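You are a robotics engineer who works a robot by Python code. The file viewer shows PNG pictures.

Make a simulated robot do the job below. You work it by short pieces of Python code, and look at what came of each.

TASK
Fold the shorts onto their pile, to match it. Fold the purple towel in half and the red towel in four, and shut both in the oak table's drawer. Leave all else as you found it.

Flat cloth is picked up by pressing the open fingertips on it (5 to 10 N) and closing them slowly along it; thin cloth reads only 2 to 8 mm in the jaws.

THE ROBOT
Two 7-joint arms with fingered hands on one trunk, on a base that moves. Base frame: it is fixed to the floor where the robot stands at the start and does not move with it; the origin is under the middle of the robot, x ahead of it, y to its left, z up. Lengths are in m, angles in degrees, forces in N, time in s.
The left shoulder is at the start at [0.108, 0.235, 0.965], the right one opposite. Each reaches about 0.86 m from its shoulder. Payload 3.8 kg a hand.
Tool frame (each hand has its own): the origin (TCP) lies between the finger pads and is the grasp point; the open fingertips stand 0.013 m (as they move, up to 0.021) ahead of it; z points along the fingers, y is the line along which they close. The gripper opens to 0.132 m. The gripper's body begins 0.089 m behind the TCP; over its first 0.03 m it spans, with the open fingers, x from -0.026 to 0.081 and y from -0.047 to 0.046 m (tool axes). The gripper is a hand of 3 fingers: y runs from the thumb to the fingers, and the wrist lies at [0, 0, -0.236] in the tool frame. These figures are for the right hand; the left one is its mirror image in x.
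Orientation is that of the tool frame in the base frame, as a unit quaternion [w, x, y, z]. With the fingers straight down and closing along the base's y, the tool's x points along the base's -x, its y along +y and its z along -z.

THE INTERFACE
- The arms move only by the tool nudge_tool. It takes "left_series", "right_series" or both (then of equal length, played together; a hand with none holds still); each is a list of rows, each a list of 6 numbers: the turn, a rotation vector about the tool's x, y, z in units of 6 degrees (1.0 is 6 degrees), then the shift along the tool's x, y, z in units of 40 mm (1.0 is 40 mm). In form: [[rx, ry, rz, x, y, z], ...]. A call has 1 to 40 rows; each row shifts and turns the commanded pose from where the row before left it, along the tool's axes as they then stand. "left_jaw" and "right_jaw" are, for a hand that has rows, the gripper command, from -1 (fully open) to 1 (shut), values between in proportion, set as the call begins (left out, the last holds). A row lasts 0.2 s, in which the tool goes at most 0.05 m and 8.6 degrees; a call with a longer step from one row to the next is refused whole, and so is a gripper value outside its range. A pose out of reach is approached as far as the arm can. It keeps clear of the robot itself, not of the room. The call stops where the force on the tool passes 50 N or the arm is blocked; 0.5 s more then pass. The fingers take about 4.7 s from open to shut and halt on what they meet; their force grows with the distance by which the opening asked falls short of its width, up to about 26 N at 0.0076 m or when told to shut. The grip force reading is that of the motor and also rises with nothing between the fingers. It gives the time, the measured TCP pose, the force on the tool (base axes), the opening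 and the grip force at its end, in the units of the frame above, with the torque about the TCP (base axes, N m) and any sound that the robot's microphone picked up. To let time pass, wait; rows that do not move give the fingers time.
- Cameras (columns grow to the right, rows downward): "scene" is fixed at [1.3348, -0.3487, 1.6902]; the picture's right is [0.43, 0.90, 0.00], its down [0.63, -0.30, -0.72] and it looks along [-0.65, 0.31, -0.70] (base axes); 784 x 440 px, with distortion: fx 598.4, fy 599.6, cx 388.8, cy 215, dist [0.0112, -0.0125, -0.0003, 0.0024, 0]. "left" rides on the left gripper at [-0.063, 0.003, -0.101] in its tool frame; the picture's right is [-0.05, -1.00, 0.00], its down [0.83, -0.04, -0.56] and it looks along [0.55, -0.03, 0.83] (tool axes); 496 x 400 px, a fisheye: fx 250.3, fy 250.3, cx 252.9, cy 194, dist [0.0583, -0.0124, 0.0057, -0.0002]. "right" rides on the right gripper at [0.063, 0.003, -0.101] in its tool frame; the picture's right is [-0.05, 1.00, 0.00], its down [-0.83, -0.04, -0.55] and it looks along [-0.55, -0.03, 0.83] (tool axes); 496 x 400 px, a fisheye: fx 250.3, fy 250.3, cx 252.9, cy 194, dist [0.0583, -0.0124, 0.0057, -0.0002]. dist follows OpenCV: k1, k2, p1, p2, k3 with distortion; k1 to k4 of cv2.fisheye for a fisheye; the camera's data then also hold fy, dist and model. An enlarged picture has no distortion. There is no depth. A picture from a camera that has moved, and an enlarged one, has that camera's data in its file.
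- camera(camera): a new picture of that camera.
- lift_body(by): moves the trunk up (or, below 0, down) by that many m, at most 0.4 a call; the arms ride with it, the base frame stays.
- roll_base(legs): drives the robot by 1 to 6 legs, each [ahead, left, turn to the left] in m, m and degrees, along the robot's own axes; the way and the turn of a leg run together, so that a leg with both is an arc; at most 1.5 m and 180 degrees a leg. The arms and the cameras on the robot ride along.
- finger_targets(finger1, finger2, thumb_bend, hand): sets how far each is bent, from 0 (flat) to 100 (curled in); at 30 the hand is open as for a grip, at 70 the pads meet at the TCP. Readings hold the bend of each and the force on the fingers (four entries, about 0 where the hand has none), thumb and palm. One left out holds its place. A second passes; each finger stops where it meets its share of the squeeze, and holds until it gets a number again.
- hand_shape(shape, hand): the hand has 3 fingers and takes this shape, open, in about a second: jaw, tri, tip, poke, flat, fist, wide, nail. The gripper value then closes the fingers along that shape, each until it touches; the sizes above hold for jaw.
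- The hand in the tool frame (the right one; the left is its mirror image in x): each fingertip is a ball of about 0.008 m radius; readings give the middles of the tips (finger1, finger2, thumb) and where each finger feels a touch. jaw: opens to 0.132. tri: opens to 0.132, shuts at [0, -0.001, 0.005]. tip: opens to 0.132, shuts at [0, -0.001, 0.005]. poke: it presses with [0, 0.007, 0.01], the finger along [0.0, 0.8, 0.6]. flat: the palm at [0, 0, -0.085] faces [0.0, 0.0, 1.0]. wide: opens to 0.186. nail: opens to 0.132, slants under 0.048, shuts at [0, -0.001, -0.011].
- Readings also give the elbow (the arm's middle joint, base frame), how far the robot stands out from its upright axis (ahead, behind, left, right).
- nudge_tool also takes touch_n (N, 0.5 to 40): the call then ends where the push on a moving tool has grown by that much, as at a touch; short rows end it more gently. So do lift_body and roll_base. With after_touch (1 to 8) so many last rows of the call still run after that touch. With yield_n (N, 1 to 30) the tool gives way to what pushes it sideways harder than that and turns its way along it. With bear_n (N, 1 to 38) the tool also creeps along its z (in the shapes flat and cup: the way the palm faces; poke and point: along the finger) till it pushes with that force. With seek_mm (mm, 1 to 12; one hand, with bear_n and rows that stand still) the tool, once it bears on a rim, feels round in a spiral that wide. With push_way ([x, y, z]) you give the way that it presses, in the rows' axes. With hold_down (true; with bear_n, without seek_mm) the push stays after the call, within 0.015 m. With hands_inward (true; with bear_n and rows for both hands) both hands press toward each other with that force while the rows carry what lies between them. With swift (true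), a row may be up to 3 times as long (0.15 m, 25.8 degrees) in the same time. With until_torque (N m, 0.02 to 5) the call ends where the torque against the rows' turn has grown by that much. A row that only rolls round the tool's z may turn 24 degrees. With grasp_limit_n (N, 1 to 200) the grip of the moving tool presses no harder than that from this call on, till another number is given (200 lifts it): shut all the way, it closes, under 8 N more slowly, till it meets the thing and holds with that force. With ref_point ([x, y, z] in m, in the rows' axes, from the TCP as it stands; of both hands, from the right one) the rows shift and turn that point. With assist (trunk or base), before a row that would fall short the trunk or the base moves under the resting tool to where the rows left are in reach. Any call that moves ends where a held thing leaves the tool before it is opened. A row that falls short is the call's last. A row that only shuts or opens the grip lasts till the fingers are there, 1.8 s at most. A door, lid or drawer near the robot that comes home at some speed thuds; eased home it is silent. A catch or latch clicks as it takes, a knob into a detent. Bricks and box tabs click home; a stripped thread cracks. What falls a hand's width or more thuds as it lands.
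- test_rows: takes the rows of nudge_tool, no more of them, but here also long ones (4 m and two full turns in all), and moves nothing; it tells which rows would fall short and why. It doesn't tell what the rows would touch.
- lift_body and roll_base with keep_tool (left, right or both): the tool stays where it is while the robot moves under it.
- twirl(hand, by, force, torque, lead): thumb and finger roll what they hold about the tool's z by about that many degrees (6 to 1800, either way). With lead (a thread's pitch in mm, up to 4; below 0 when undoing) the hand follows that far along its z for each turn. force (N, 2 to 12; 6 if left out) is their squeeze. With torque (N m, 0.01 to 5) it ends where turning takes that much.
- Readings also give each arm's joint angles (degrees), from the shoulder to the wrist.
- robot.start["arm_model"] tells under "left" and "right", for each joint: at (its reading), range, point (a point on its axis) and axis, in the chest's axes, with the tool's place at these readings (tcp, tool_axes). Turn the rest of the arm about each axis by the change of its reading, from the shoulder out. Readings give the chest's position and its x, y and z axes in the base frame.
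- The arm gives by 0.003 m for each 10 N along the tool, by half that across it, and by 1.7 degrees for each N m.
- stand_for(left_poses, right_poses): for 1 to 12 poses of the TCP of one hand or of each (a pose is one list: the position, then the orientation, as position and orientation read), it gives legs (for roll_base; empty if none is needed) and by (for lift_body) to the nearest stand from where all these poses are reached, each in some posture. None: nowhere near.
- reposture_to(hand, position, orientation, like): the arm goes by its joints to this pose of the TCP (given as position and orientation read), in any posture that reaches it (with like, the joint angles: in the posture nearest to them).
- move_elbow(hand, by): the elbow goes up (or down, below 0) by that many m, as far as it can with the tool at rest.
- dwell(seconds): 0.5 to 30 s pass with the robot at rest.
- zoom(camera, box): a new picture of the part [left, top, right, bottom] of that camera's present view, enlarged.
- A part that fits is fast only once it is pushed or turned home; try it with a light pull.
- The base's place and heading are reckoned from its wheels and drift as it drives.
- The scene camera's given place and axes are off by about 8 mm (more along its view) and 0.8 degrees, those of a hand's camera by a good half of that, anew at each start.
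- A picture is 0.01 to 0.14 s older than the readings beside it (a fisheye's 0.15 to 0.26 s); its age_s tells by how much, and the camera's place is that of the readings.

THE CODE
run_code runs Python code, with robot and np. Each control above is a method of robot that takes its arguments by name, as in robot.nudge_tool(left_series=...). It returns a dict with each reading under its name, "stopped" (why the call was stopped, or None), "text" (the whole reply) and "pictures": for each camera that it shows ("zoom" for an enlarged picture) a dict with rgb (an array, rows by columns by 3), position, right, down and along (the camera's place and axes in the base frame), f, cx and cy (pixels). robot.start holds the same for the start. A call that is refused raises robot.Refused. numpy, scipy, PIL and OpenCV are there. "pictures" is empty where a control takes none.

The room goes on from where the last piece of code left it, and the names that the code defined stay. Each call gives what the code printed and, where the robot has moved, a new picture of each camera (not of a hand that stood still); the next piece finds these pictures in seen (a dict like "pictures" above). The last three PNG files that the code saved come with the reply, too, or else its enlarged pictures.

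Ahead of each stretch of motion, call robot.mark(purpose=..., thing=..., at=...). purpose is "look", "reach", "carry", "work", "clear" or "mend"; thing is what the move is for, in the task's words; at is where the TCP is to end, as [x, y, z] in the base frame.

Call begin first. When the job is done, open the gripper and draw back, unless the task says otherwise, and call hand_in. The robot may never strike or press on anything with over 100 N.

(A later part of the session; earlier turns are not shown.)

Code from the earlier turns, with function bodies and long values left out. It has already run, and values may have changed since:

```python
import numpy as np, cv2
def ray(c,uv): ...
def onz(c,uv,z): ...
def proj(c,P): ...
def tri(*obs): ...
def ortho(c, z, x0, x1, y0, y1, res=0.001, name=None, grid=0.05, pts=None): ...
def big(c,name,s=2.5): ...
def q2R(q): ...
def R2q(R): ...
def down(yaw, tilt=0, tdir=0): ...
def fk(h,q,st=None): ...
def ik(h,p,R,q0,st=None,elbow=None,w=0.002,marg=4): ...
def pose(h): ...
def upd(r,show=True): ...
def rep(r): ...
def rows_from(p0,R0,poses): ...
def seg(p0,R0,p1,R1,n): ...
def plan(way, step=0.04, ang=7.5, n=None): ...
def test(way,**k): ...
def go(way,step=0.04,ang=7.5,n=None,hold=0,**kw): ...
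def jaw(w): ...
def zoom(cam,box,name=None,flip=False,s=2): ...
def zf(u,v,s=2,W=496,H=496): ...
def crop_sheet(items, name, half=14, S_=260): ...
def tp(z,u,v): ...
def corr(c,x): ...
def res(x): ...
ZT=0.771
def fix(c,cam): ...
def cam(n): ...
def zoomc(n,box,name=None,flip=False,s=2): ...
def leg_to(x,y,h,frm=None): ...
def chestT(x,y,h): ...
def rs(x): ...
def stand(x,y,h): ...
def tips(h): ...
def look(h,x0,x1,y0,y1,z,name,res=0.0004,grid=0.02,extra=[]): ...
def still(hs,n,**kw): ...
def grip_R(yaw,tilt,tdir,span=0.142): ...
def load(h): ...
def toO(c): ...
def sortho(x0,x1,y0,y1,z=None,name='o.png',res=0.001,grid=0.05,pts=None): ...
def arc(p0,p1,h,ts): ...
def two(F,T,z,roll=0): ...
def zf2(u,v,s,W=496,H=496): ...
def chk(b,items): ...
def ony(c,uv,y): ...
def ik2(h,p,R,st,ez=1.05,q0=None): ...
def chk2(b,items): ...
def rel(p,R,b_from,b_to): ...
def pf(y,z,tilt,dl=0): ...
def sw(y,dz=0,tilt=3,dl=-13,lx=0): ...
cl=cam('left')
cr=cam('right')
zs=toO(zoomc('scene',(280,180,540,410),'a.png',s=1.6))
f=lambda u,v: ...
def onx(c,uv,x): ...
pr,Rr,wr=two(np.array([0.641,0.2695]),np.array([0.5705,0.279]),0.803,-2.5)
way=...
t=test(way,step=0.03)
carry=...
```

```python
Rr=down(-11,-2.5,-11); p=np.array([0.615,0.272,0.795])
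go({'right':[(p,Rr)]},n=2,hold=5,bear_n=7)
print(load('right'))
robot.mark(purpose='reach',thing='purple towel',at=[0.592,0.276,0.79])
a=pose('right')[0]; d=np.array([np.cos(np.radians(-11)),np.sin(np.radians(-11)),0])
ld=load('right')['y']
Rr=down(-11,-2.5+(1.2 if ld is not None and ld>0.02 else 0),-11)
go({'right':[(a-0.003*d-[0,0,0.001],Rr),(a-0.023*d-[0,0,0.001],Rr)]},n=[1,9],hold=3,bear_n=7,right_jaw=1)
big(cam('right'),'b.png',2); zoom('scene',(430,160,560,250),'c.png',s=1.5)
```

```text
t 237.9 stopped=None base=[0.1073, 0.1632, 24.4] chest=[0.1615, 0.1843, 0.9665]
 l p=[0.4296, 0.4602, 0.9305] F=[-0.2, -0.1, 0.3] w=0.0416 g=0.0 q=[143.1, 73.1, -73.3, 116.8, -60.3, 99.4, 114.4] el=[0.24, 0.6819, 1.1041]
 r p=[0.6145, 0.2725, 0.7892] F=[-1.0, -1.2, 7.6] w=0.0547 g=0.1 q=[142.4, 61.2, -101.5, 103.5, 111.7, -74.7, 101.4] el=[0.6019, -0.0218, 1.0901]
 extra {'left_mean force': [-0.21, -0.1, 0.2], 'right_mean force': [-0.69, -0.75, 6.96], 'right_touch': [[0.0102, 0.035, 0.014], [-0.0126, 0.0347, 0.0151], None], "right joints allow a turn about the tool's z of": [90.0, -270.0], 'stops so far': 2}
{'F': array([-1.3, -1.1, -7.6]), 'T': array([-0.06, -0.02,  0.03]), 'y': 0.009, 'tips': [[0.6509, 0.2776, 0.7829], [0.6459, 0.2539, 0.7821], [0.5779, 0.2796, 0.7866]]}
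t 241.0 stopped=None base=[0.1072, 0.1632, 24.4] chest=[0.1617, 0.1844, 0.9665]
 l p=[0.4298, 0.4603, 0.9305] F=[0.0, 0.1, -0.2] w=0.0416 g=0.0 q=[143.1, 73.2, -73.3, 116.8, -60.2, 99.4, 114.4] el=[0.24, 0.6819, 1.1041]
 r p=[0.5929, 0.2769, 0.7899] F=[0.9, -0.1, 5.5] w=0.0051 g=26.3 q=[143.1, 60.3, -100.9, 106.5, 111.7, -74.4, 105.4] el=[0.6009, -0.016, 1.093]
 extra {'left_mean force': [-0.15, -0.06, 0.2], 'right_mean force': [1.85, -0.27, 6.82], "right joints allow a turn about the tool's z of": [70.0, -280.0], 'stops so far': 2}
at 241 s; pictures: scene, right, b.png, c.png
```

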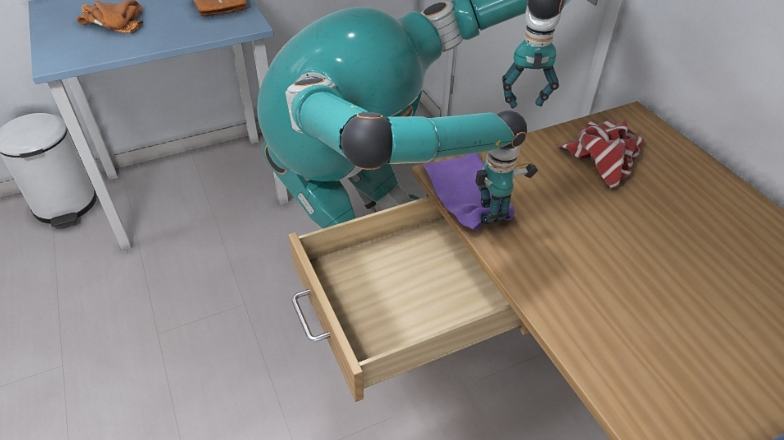

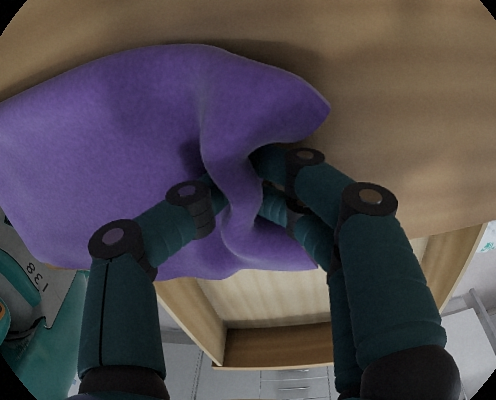

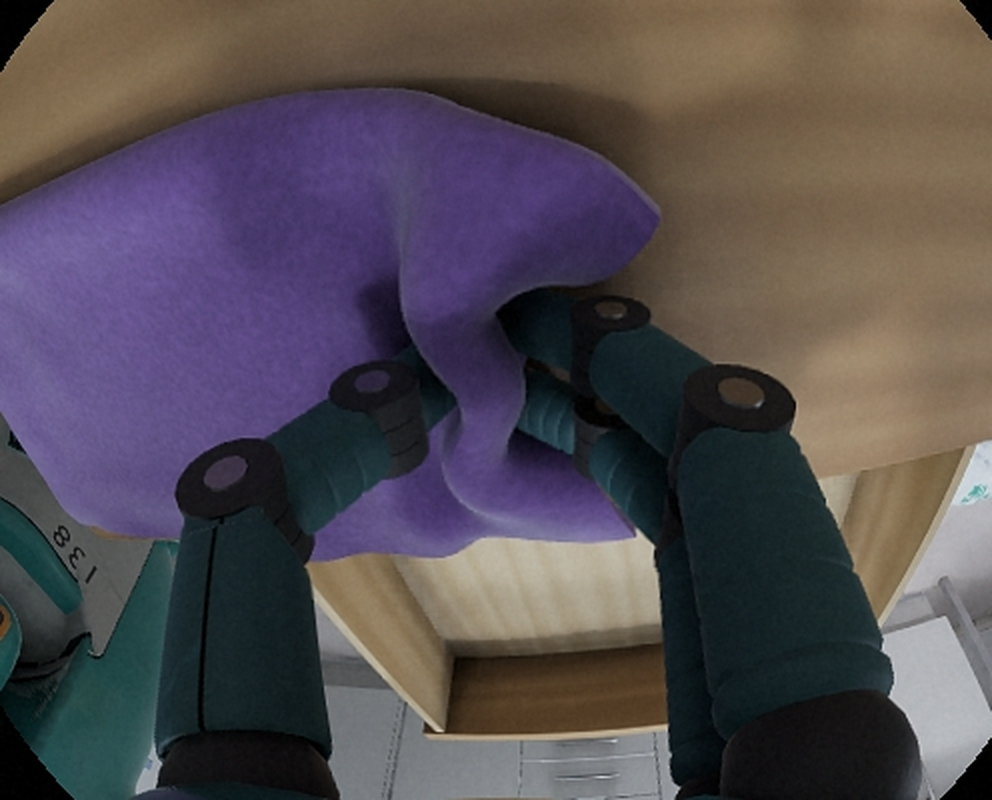

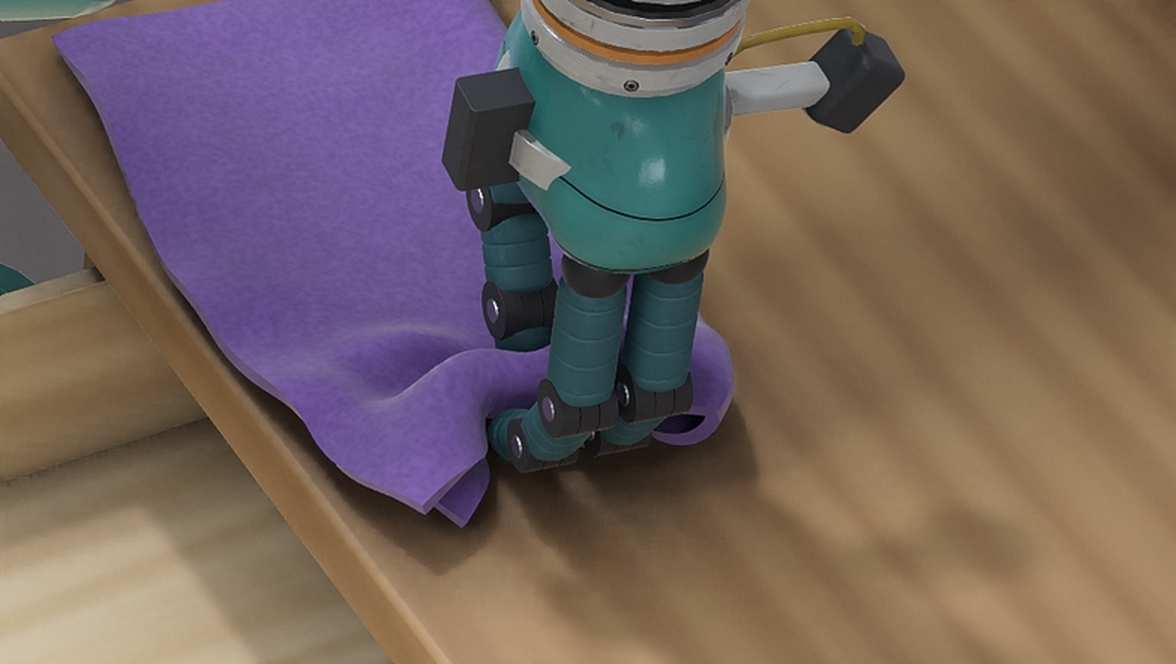

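```python
robot.mark(purpose='carry',thing='purple towel',at=[0.69,-0.04,0.68])
way=[(np.array([0.588,0.278,0.82]),down(-11)),(np.array([0.53,0.285,0.93]),down(-9,5,180)),(np.array([0.50,0.26,1.005]),down(-6,12,180)),(np.array([0.495,0.12,1.005]),down(-3,18,180)),(np.array([0.495,-0.01,0.95]),down(-2,20,180)),(np.array([0.495,-0.035,0.895]),down(-2,20,180))]
t=test({'right':way},step=0.03)
if 'every row' in t['text']:
    go({'right':way},step=[0.015,0.025,0.025,0.03,0.03,0.02])
    big(cam('right'),'b.png',2); zoom('scene',(280,90,500,330),'c.png',s=1.5)
```

```text
every row is in reach
right fingertips at the last pose, as now bent (base frame): [[0.497, -0.023, 0.887], [0.496, -0.047, 0.886], [0.478, -0.034, 0.895]]
t 246.7 stopped=None base=[0.1073, 0.1632, 24.4] chest=[0.1621, 0.1842, 0.966]
 l p=[0.43, 0.4603, 0.9304] F=[-0.4, -0.3, 0.0] w=0.0416 g=0.2 q=[143.2, 73.2, -73.3, 116.7, -60.2, 99.4, 114.4] el=[0.24, 0.6819, 1.1041]
 r p=[0.4932, -0.0351, 0.8921] F=[-0.1, 0.6, -0.9] w=0.0053 g=26.1 q=[137.6, 120.6, -79.7, 131.7, 134.3, -107.4, 74.2] el=[0.4371, -0.293, 1.0479]
 extra {"right joints allow a turn about the tool's z of": [100.0, -250.0], 'stops so far': 2}
at 247 s; pictures: scene, right, b.png, c.png
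```

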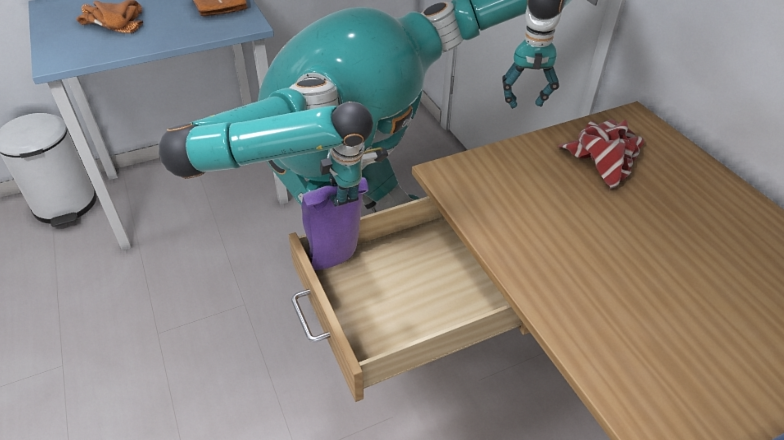

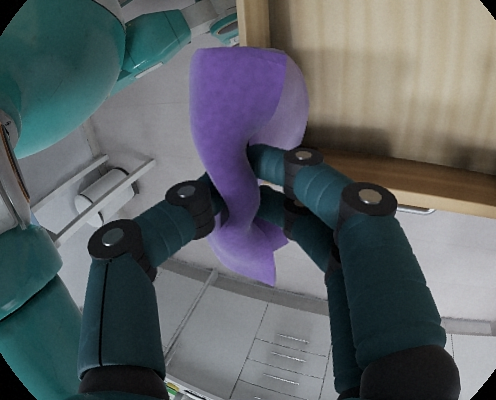

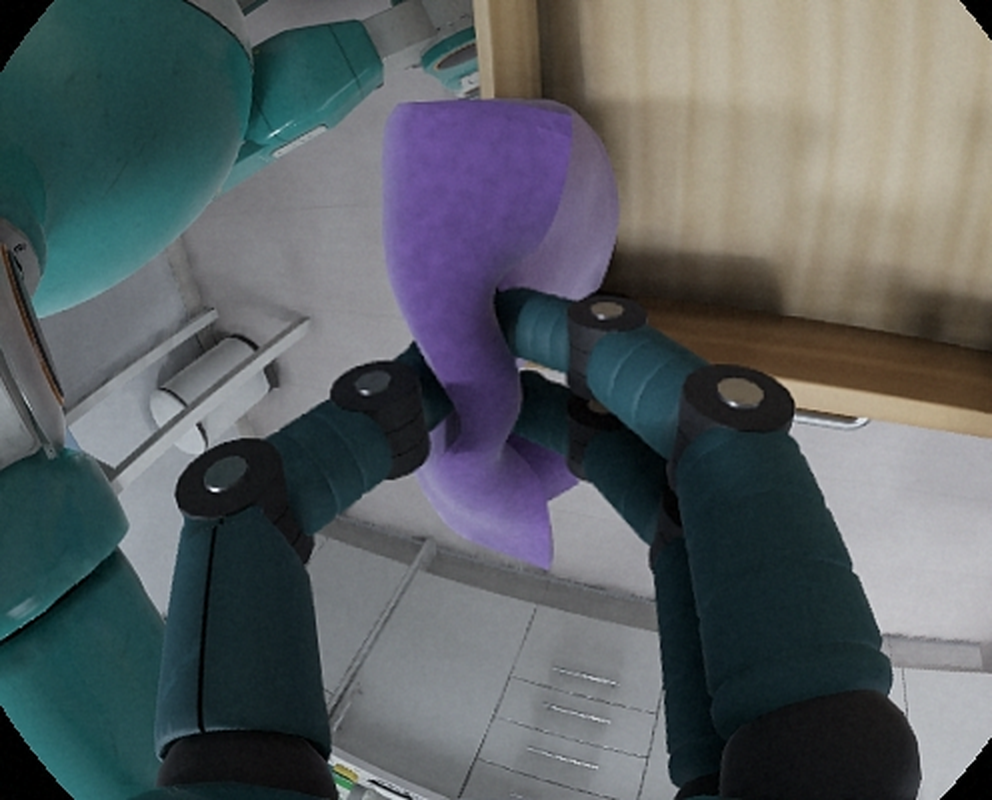

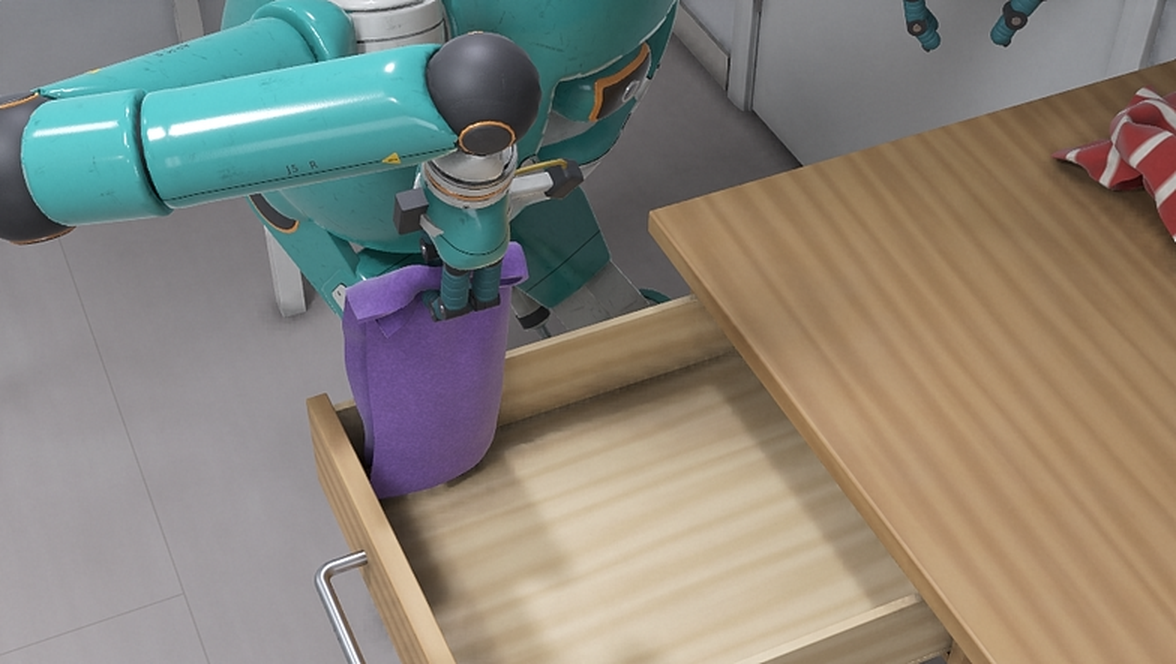

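```python
Yd=-0.033
way=[(np.array([0.505,Yd,0.872]),down(-2,20,180)),(np.array([0.56,Yd,0.818]),down(-2,18,180)),(np.array([0.62,Yd,0.755]),down(-2,14,180)),(np.array([0.67,Yd,0.705]),down(-2,8,180)),(np.array([0.686,Yd,0.686]),down(-2,5,180))]
t=test({'right':way},step=0.018)
if 'every row' in t['text']:
    go({'right':way},step=[0.018,0.018,0.018,0.015,0.01])
    big(cam('right'),'b.png',2); zoom('scene',(280,190,500,390),'c.png',s=1.5)
```

```text
every row is in reach
right fingertips at the last pose, as now bent (base frame): [[0.69, -0.021, 0.681], [0.689, -0.045, 0.681], [0.67, -0.032, 0.685]]
t 252.3 stopped=None base=[0.1073, 0.1632, 24.4] chest=[0.1621, 0.1842, 0.966]
 l p=[0.43, 0.4604, 0.9304] F=[0.0, 0.0, 0.3] w=0.0416 g=0.1 q=[143.2, 73.1, -73.3, 116.7, -60.2, 99.5, 114.4] el=[0.24, 0.6819, 1.1041]
 r p=[0.6865, -0.0331, 0.6864] F=[-0.1, 0.4, -0.2] w=0.0051 g=25.6 q=[121.7, 102.4, -104.8, 108.9, 101.3, -70.1, 54.4] el=[0.522, -0.237, 1.035]
 extra {"right joints allow a turn about the tool's z of": [110.0, -220.0], 'stops so far': 2}
at 252 s; pictures: scene, right, b.png, c.png
```

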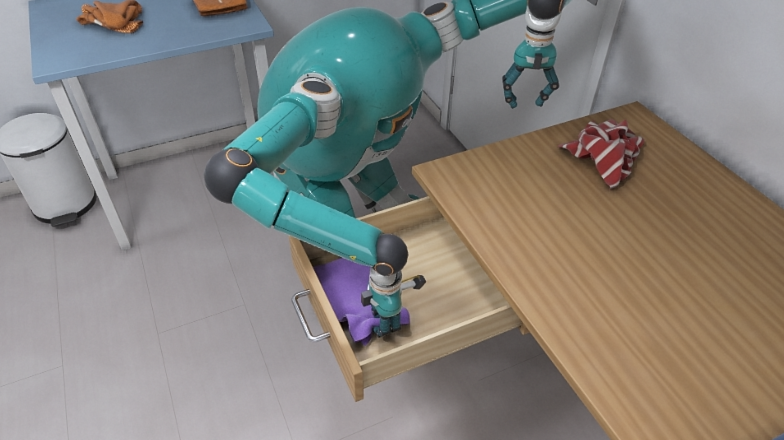

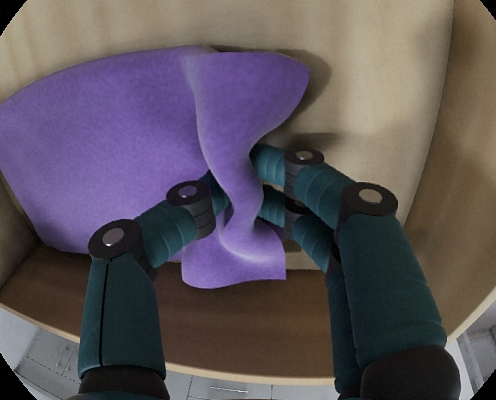

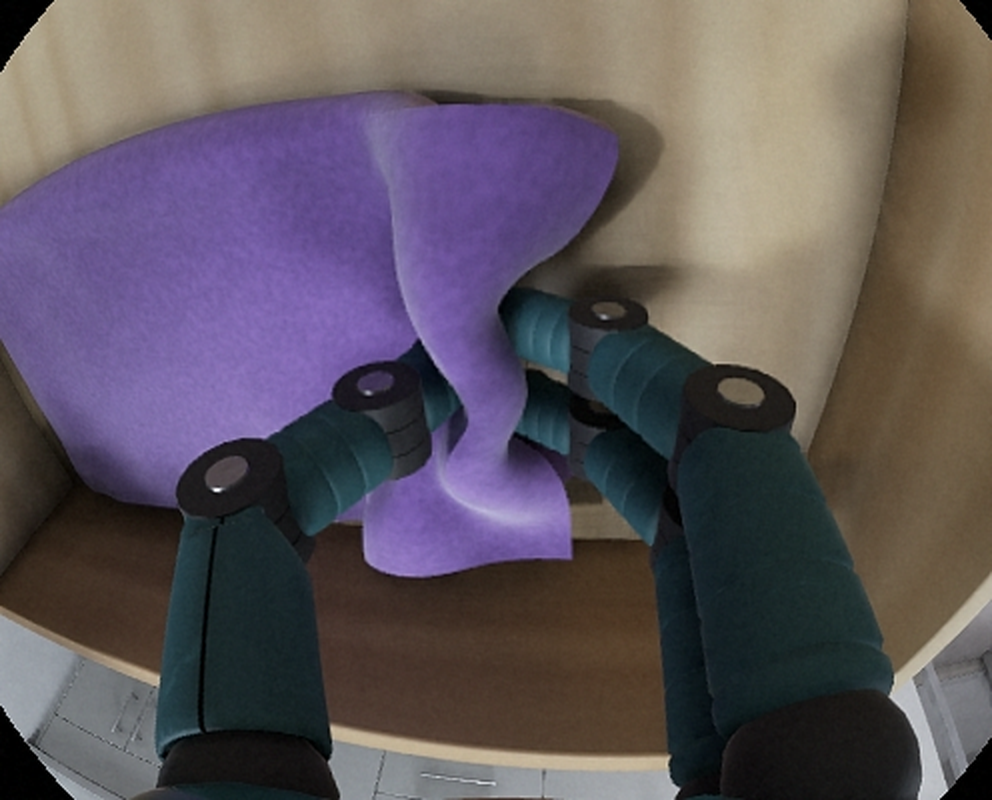

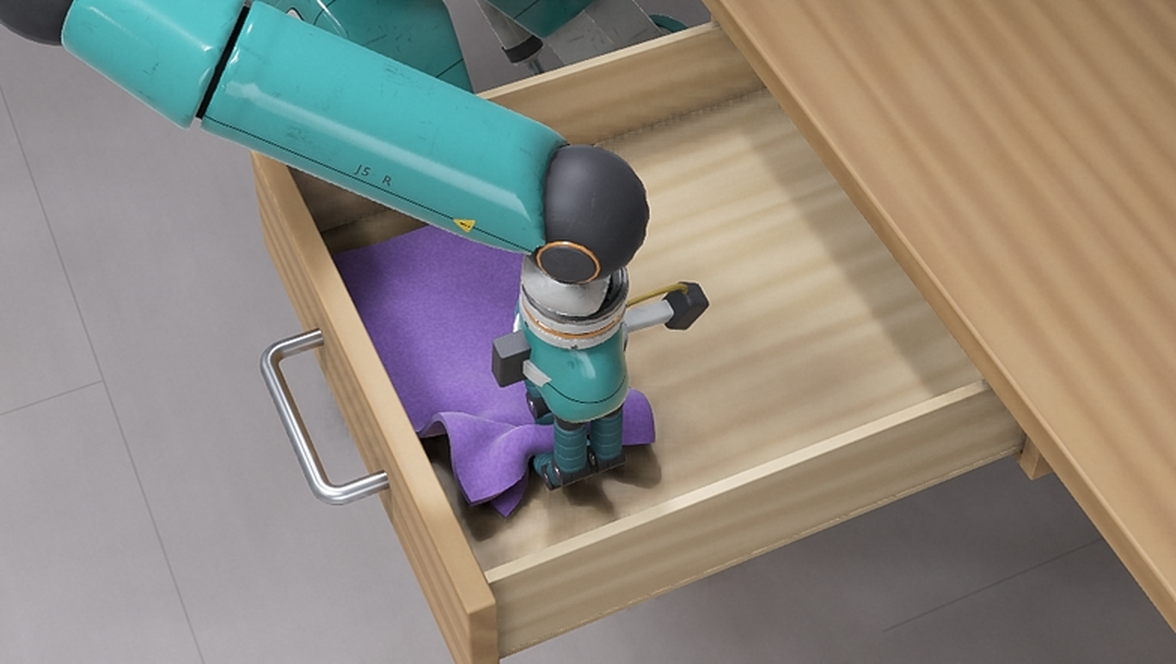

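```python
go({'right':[(np.array([0.697,Yd,0.678]),down(-2,2,180))]},step=0.007)
robot.mark(purpose='clear',thing='purple towel',at=[0.70,Yd,0.80])
go({'right':[(np.array([0.712,Yd,0.680]),down(-2))]},n=6,right_jaw=jaw(0.04))
big(cam('right'),'b.png',2); zoom('scene',(280,230,460,390),'c.png',s=1.5)
```

```text
t 253.1 stopped=None base=[0.1072, 0.1632, 24.4] chest=[0.1616, 0.1844, 0.9661]
 l p=[0.4296, 0.4605, 0.9304] F=[0.0, 0.0, 0.2] w=0.0416 g=0.1 q=[143.2, 73.1, -73.3, 116.7, -60.2, 99.4, 114.4] el=[0.24, 0.6819, 1.1041]
 r p=[0.6963, -0.032, 0.6804] F=[-2.0, 0.3, 5.2] w=0.0053 g=25.7 q=[120.9, 102.1, -104.8, 108.8, 99.0, -67.6, 55.3] el=[0.5231, -0.236, 1.0339]
 extra {"right joints allow a turn about the tool's z of": [110.0, -220.0], 'stops so far': 2}
t 254.8 stopped=None base=[0.1073, 0.1632, 24.4] chest=[0.162, 0.1843, 0.966]
 l p=[0.4299, 0.4604, 0.9304] F=[-0.1, -0.1, 0.3] w=0.0416 g=0.1 q=[143.2, 73.1, -73.3, 116.7, -60.2, 99.5, 114.4] el=[0.24, 0.6819, 1.1041]
 r p=[0.712, -0.0334, 0.6788] F=[-0.9, -0.3, 3.4] w=0.03 g=3.9 q=[120.3, 101.8, -104.4, 107.5, 97.3, -65.7, 55.0] el=[0.5241, -0.2351, 1.0328]
 extra {"right joints allow a turn about the tool's z of": [110.0, -220.0], 'stops so far': 2}
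at 255 s; pictures: scene, right, b.png, c.png
```

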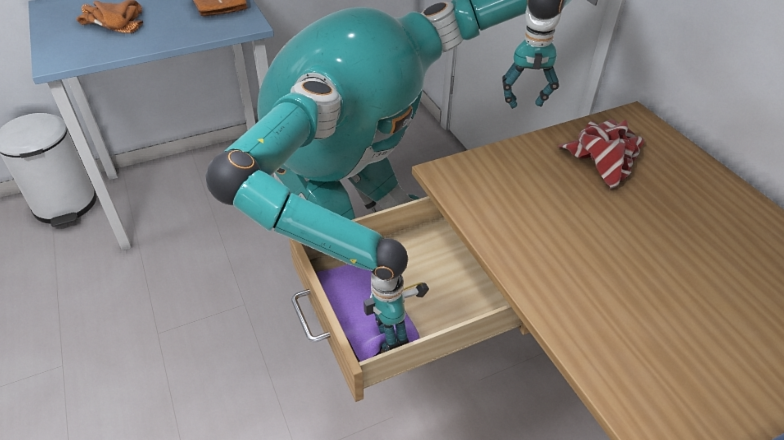

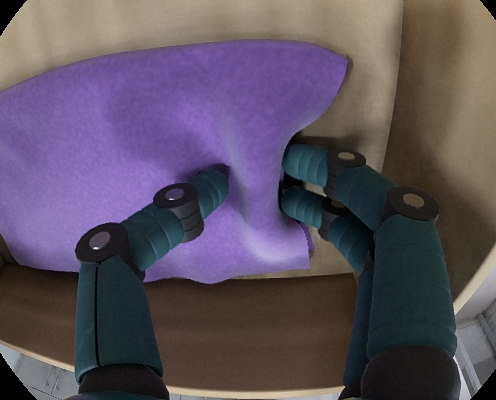

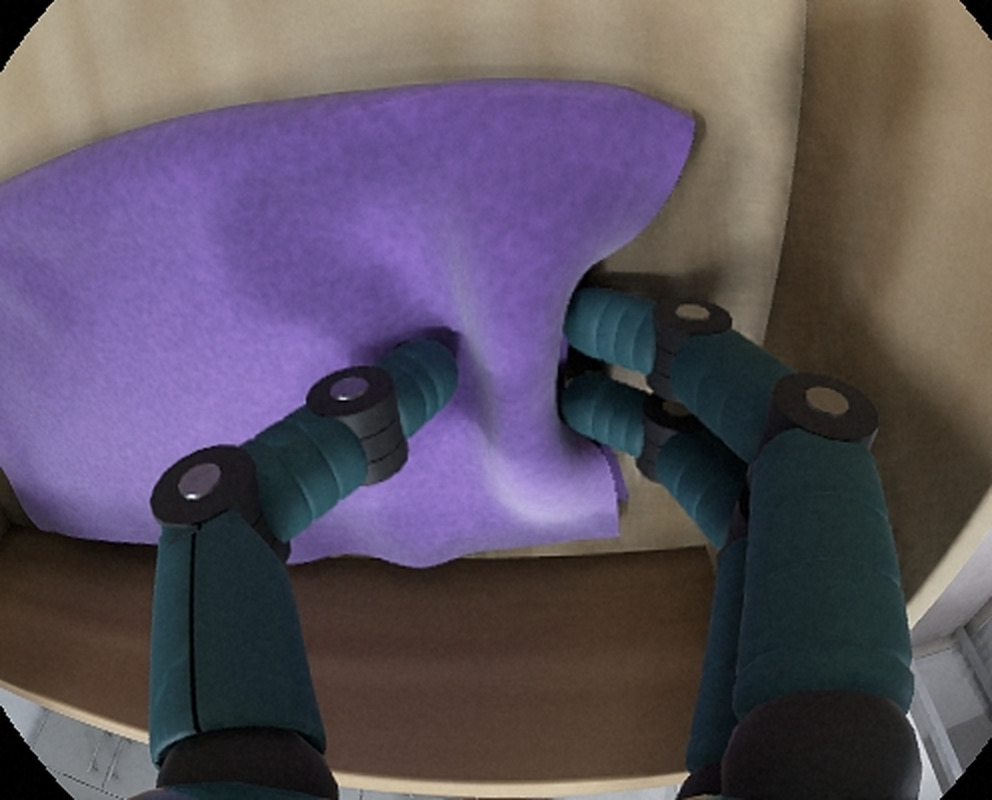

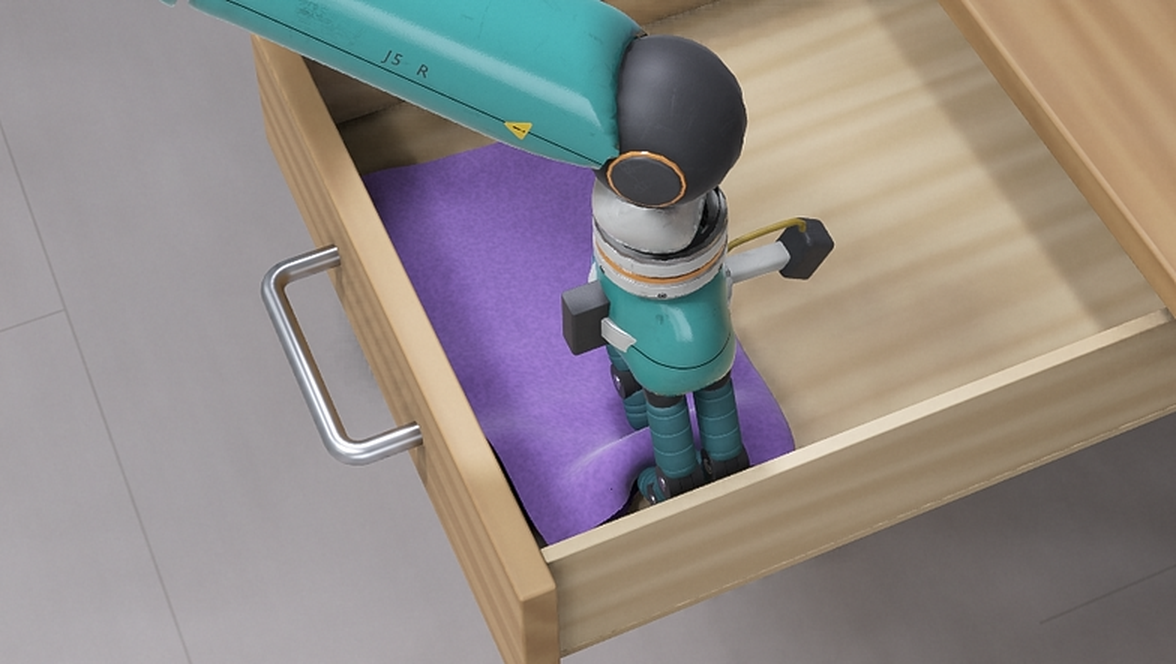

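```python
way=[(np.array([0.711,Yd,0.70]),down(-2)),(np.array([0.695,0.0,0.80]),down(0)),(np.array([0.68,0.08,0.87]),down(5))]
go({'right':way},step=[0.01,0.03,0.035])
look('right',0.40,0.82,-0.16,0.10,0.672,'a.png',res=0.0005,grid=0.05)
zoom('scene',(280,230,460,390),'b.png',s=1.5)
zoom('scene',(550,105,660,200),'c.png',s=1.5)
```

```text
t 255.9 stopped=stopped in row 4 (right hand): the held thing left the tool; the commanded pose is now the measured one base=[0.1073, 0.1632, 24.4] chest=[0.162, 0.1844, 0.966]
 l p=[0.4299, 0.4606, 0.9304] F=[-0.2, -0.2, 0.1] w=0.0416 g=0.1 q=[143.2, 73.1, -73.3, 116.7, -60.2, 99.5, 114.4] el=[0.24, 0.6819, 1.1041]
 r p=[0.7092, -0.0283, 0.7126] F=[0.0, 0.5, -0.5] w=0.041 g=0.1 q=[122.9, 103.4, -101.2, 109.1, 98.5, -71.5, 55.8] el=[0.518, -0.2401, 1.039]
 extra {"right joints allow a turn about the tool's z of": [110.0, -220.0], 'stops so far': 2, 'stopped in row 4 (right hand)': 'the held thing left the tool; the commanded pose is now the measured one'}
at 256 s; pictures: scene, right, a.png, b.png, c.png
```

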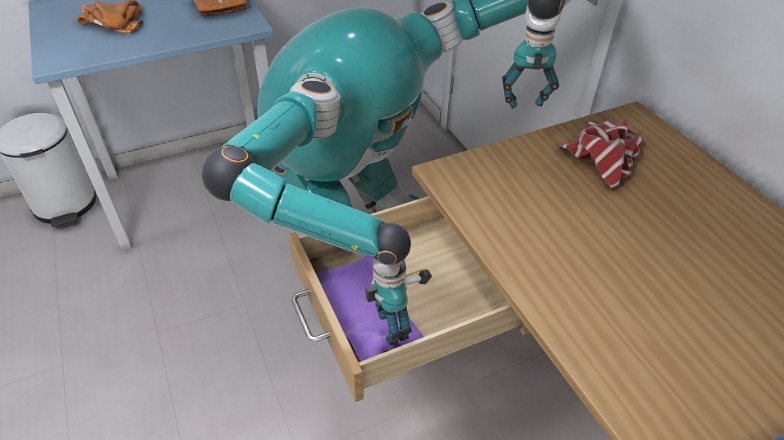

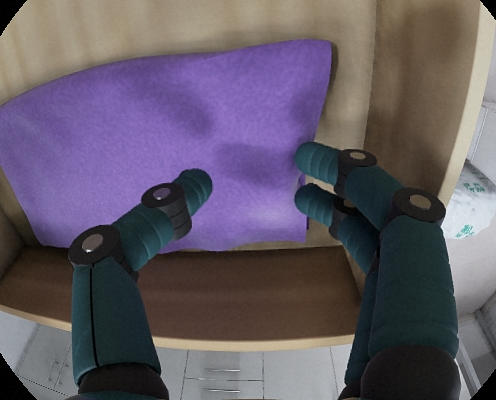

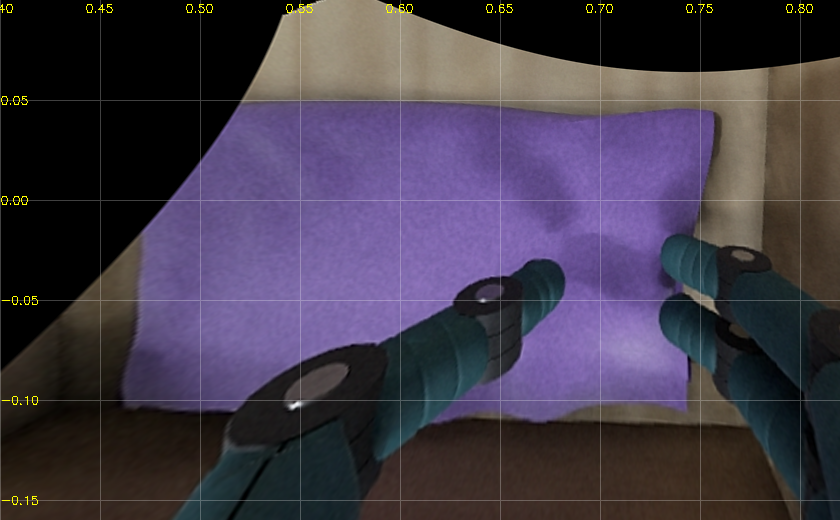

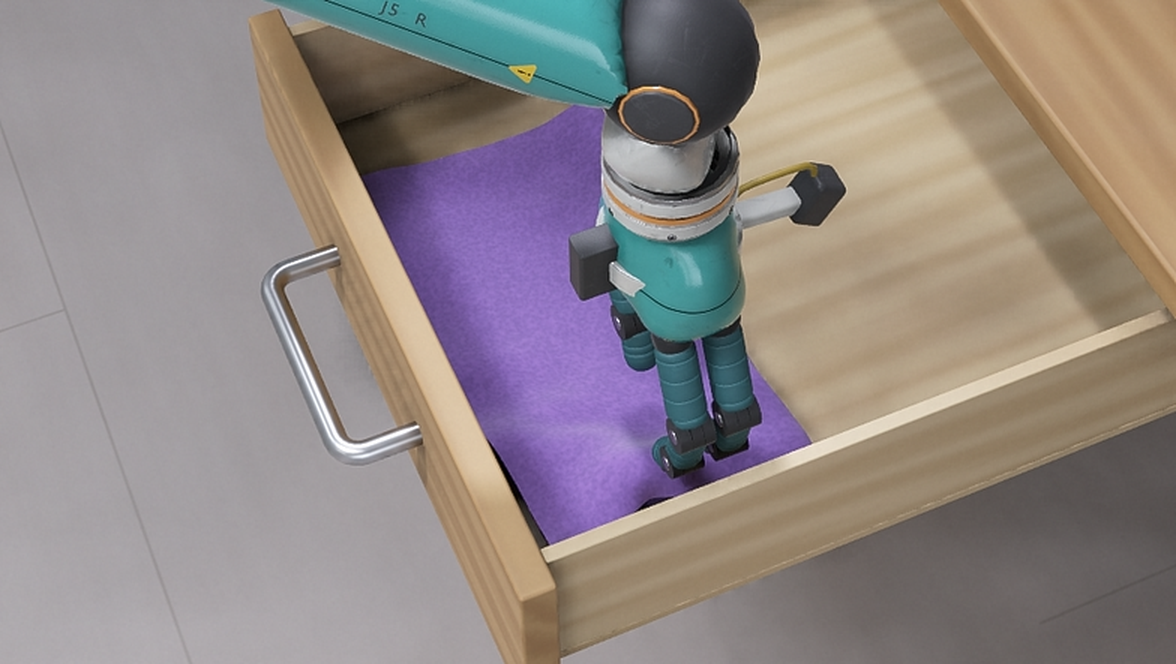

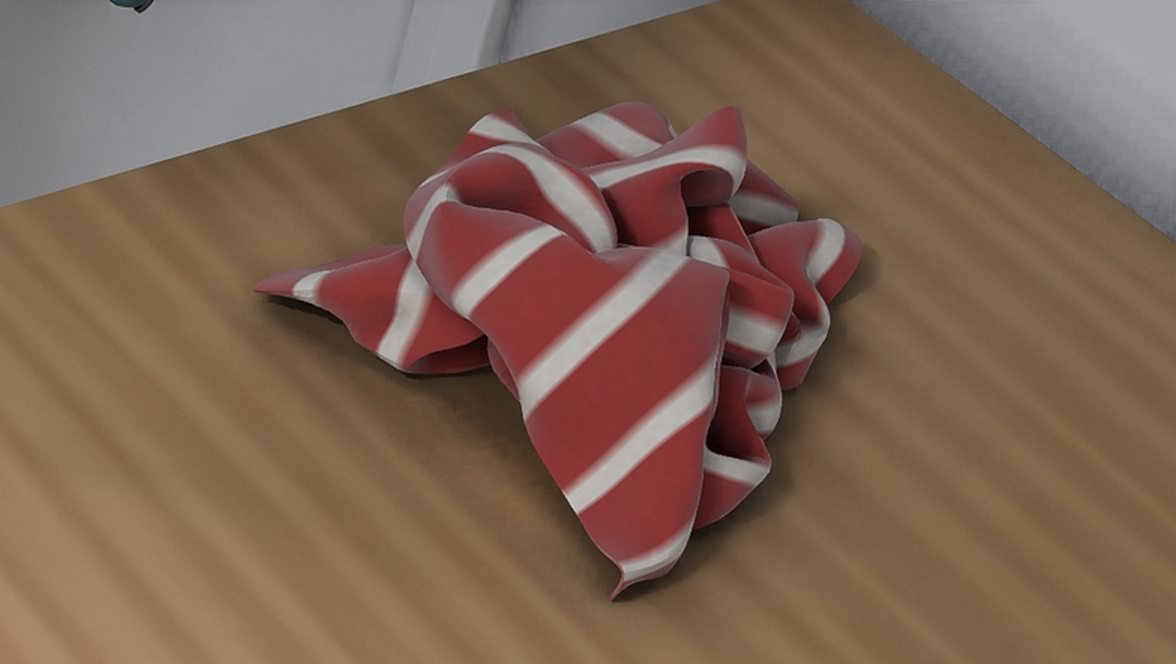

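```python
zl=zoomc('left',(345,10,496,215),'a.png',s=2.2)
zs=toO(zoomc('scene',(556,120,616,175),'b.png',s=1.5))
zs2=toO(zoomc('scene',(595,112,655,192),'c.png',s=1.5))
```

```text
at 256 s; pictures: a.png, b.png, c.png
```

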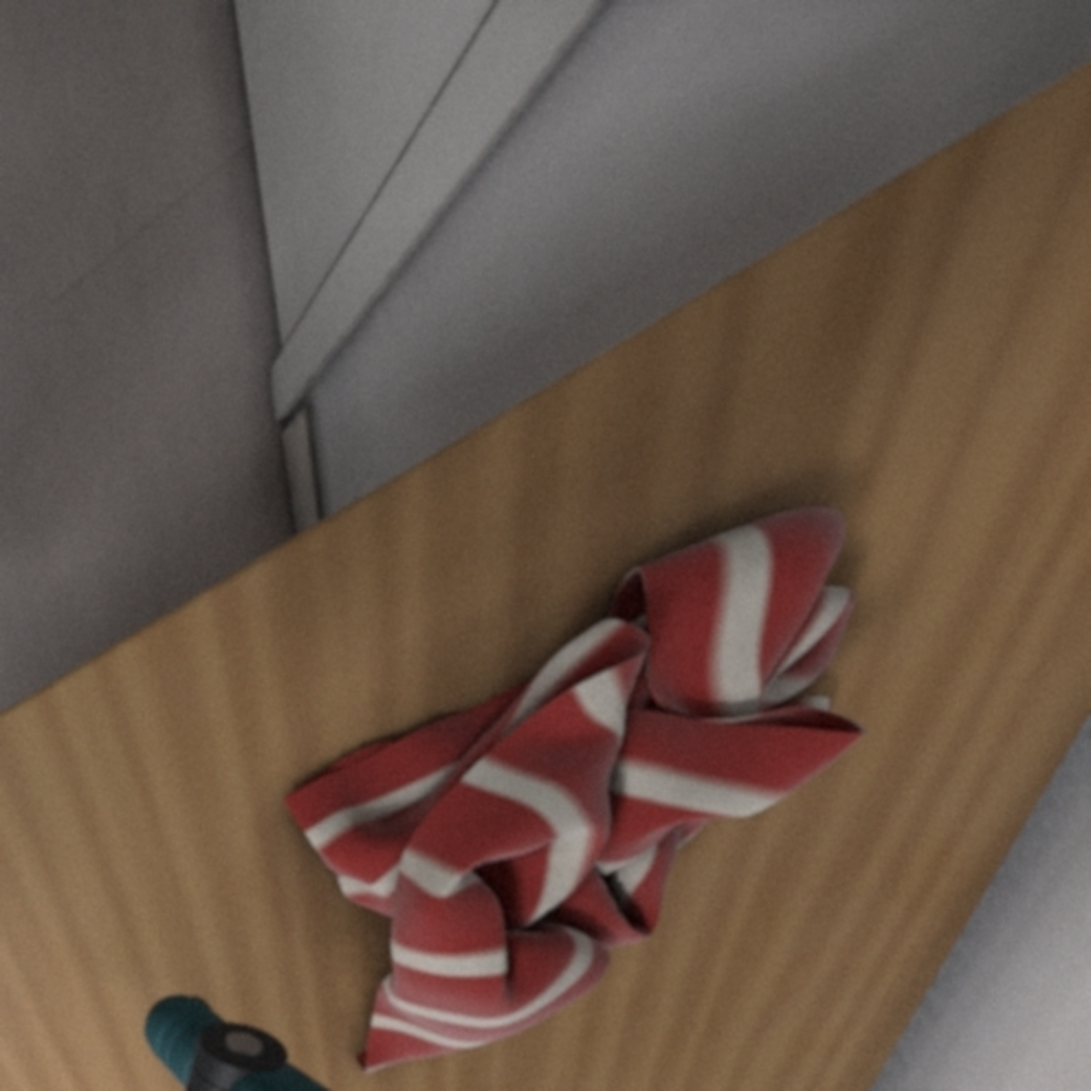

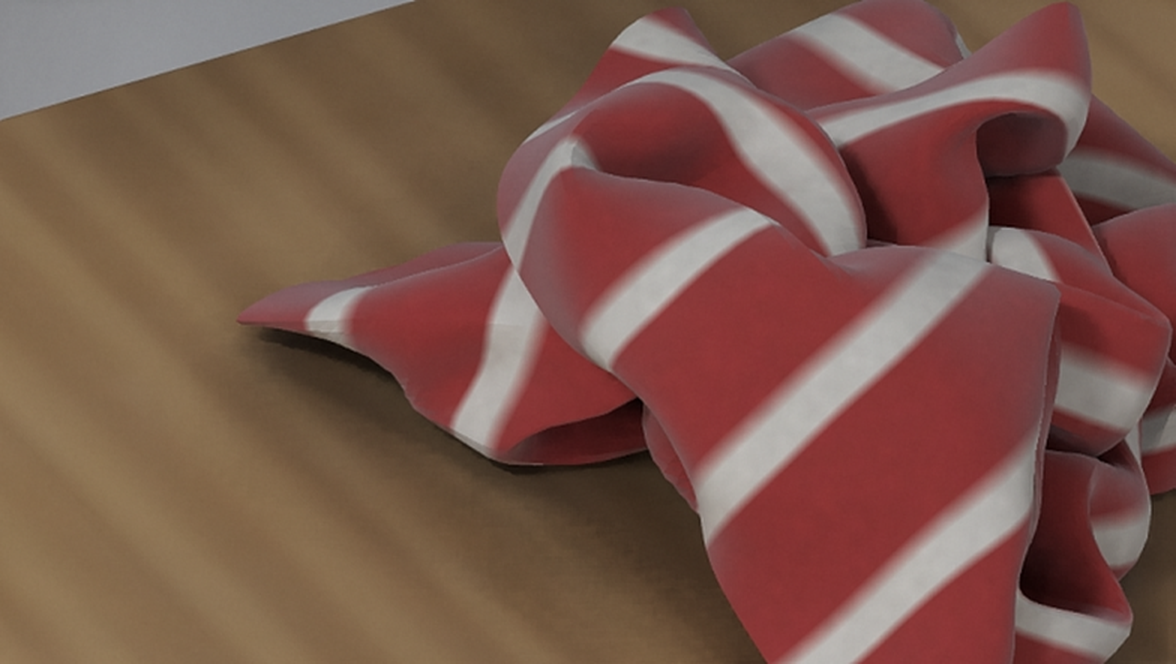

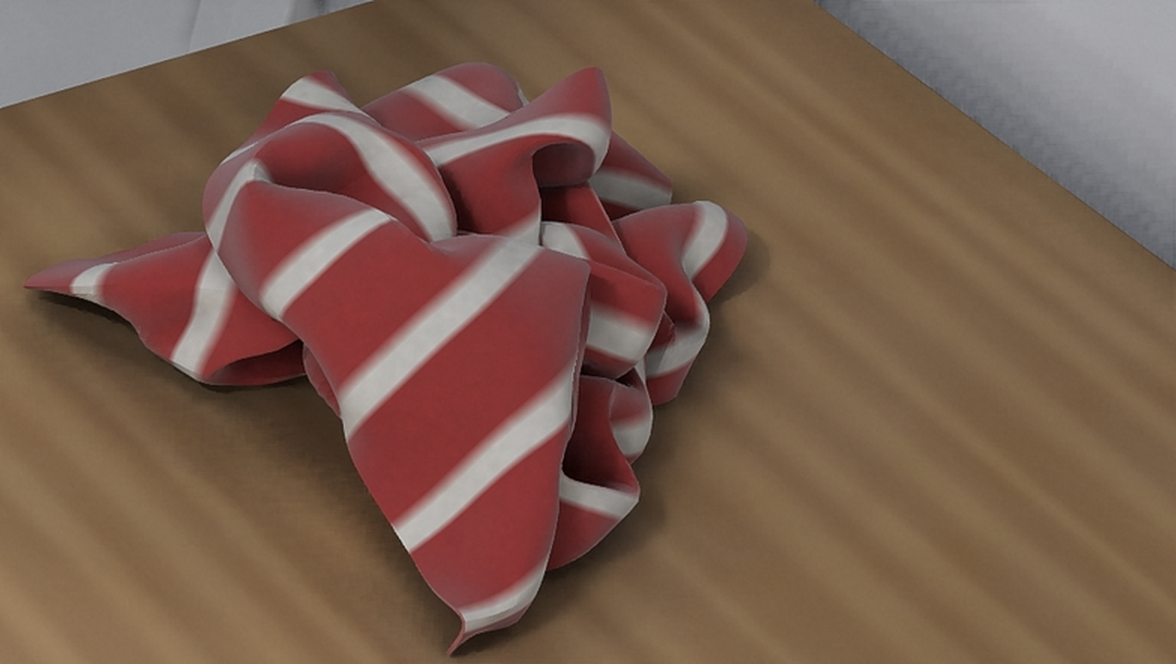

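```python
g=lambda u,v,s:((u+.5)/s-.5,(v+.5)/s-.5)
print('A',tri((zl,g(286,798,2.2)),(zs,g(238,320,1.5))))
print('stripe1',tri((zl,g(312,838,2.2)),(zs,g(325,332,1.5))))
print('stripe2',tri((zl,g(350,892,2.2)),(zs,g(475,447,1.5))))
print('B',tri((zl,g(362,1060,2.2)),(zs2,g(450,656,1.5))))
print('C',tri((zl,g(862,732,2.2)),(zs2,g(597,68,1.5))))
ortho(zl,0.782,0.41,0.56,0.53,0.70,0.0002,'a.png',0.02);
```

```text
A (array([0.4522, 0.563 , 0.7821]), [0.0024, 0.0024])
stripe1 (array([0.4723, 0.5673, 0.7912]), [0.0025, 0.0025])
stripe2 (array([0.51  , 0.5796, 0.7845]), [0.0006, 0.0006])
B (array([0.6359, 0.5716, 0.7761]), [0.0008, 0.0008])
C (array([0.5017, 0.721 , 0.8416]), [0.0036, 0.0036])
at 256 s; pictures: a.png
```

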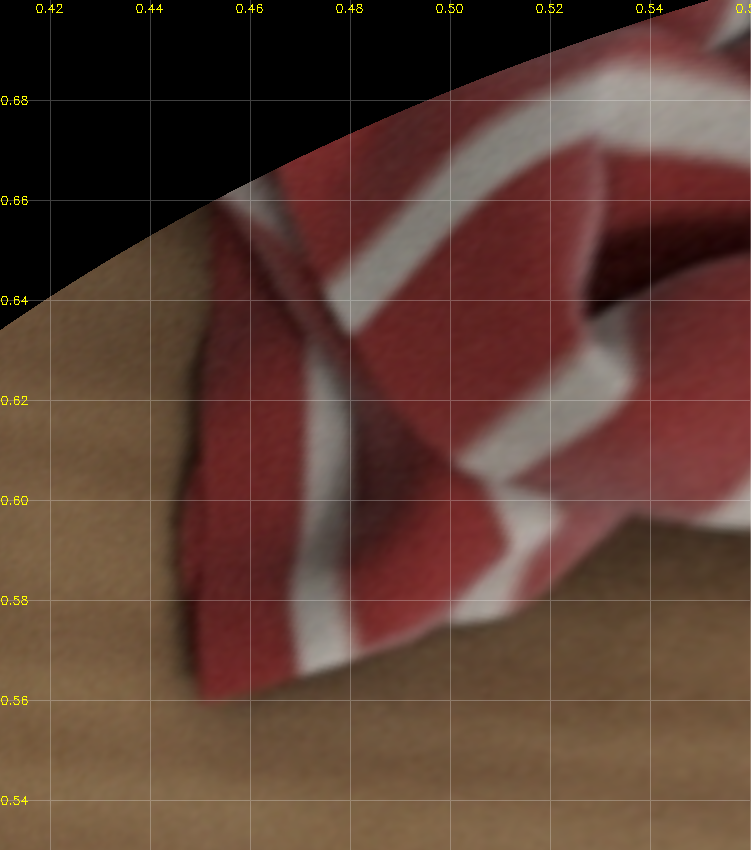

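```python
A=np.array([0.451,0.561]); d=np.array([np.cos(np.radians(50)),np.sin(np.radians(50))])
pl,Rl,wl=two(A-0.019*d,A+0.038*d,0.80,0); d3=np.r_[d,0]
print(pl,wl)
way={'left':[(pl-0.035*d3+[0,0,0.07],Rl),(pl-0.02*d3+[0,0,0.018],Rl),(pl-0.008*d3+[0,0,0.006],Rl)],
     'right':[(np.array([0.695,0.0,0.80]),down(8)),(np.array([0.685,0.06,0.87]),down(25)),(np.array([0.68,0.10,0.90]),down(38))]}
t=test(way,step=0.03)
if 'every row' in t['text']:
    robot.mark(purpose='reach',thing='red towel',at=[float(pl[0]),float(pl[1]),0.783])
    go(way,step=[0.03,0.02,0.015],left_jaw=jaw(wl))
    big(cam('left'),'a.png',2); zoom('scene',(520,80,660,190),'b.png',s=1.5)
    look('left',0.40,0.55,0.51,0.66,0.782,'c.png',res=0.00025,grid=0.02,extra=tips('left'))
```

```text
[0.45710648 0.56827742 0.8       ] 0.0405
every row is in reach
left fingertips at the last pose, as now bent (base frame): [[0.424, 0.547, 0.801], [0.442, 0.532, 0.801], [0.471, 0.585, 0.802]]
right fingertips at the last pose, as now bent (base frame): [[0.695, 0.127, 0.895], [0.71, 0.108, 0.895], [0.657, 0.082, 0.897]]
t 259.1 stopped=None base=[0.1073, 0.1632, 24.4] chest=[0.1622, 0.1844, 0.9659]
 l p=[0.4514, 0.5619, 0.8061] F=[-0.6, 0.0, 0.2] w=0.0401 g=0.0 q=[125.4, 82.7, -78.7, 116.2, -76.8, 89.0, 87.7] el=[0.1989, 0.7201, 1.0429]
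 r p=[0.68, 0.1005, 0.8999] F=[0.0, 0.2, -0.5] w=0.0416 g=0.1 q=[141.4, 88.5, -86.3, 104.3, 111.4, -98.3, 33.1] el=[0.56, -0.1681, 1.0829]
 extra {"left joints allow a turn about the tool's z of": [260.0, -80.0], "right joints allow a turn about the tool's z of": [140.0, -200.0], 'stops so far': 2}
at 259 s; pictures: scene, right, left, a.png, b.png, c.png
```

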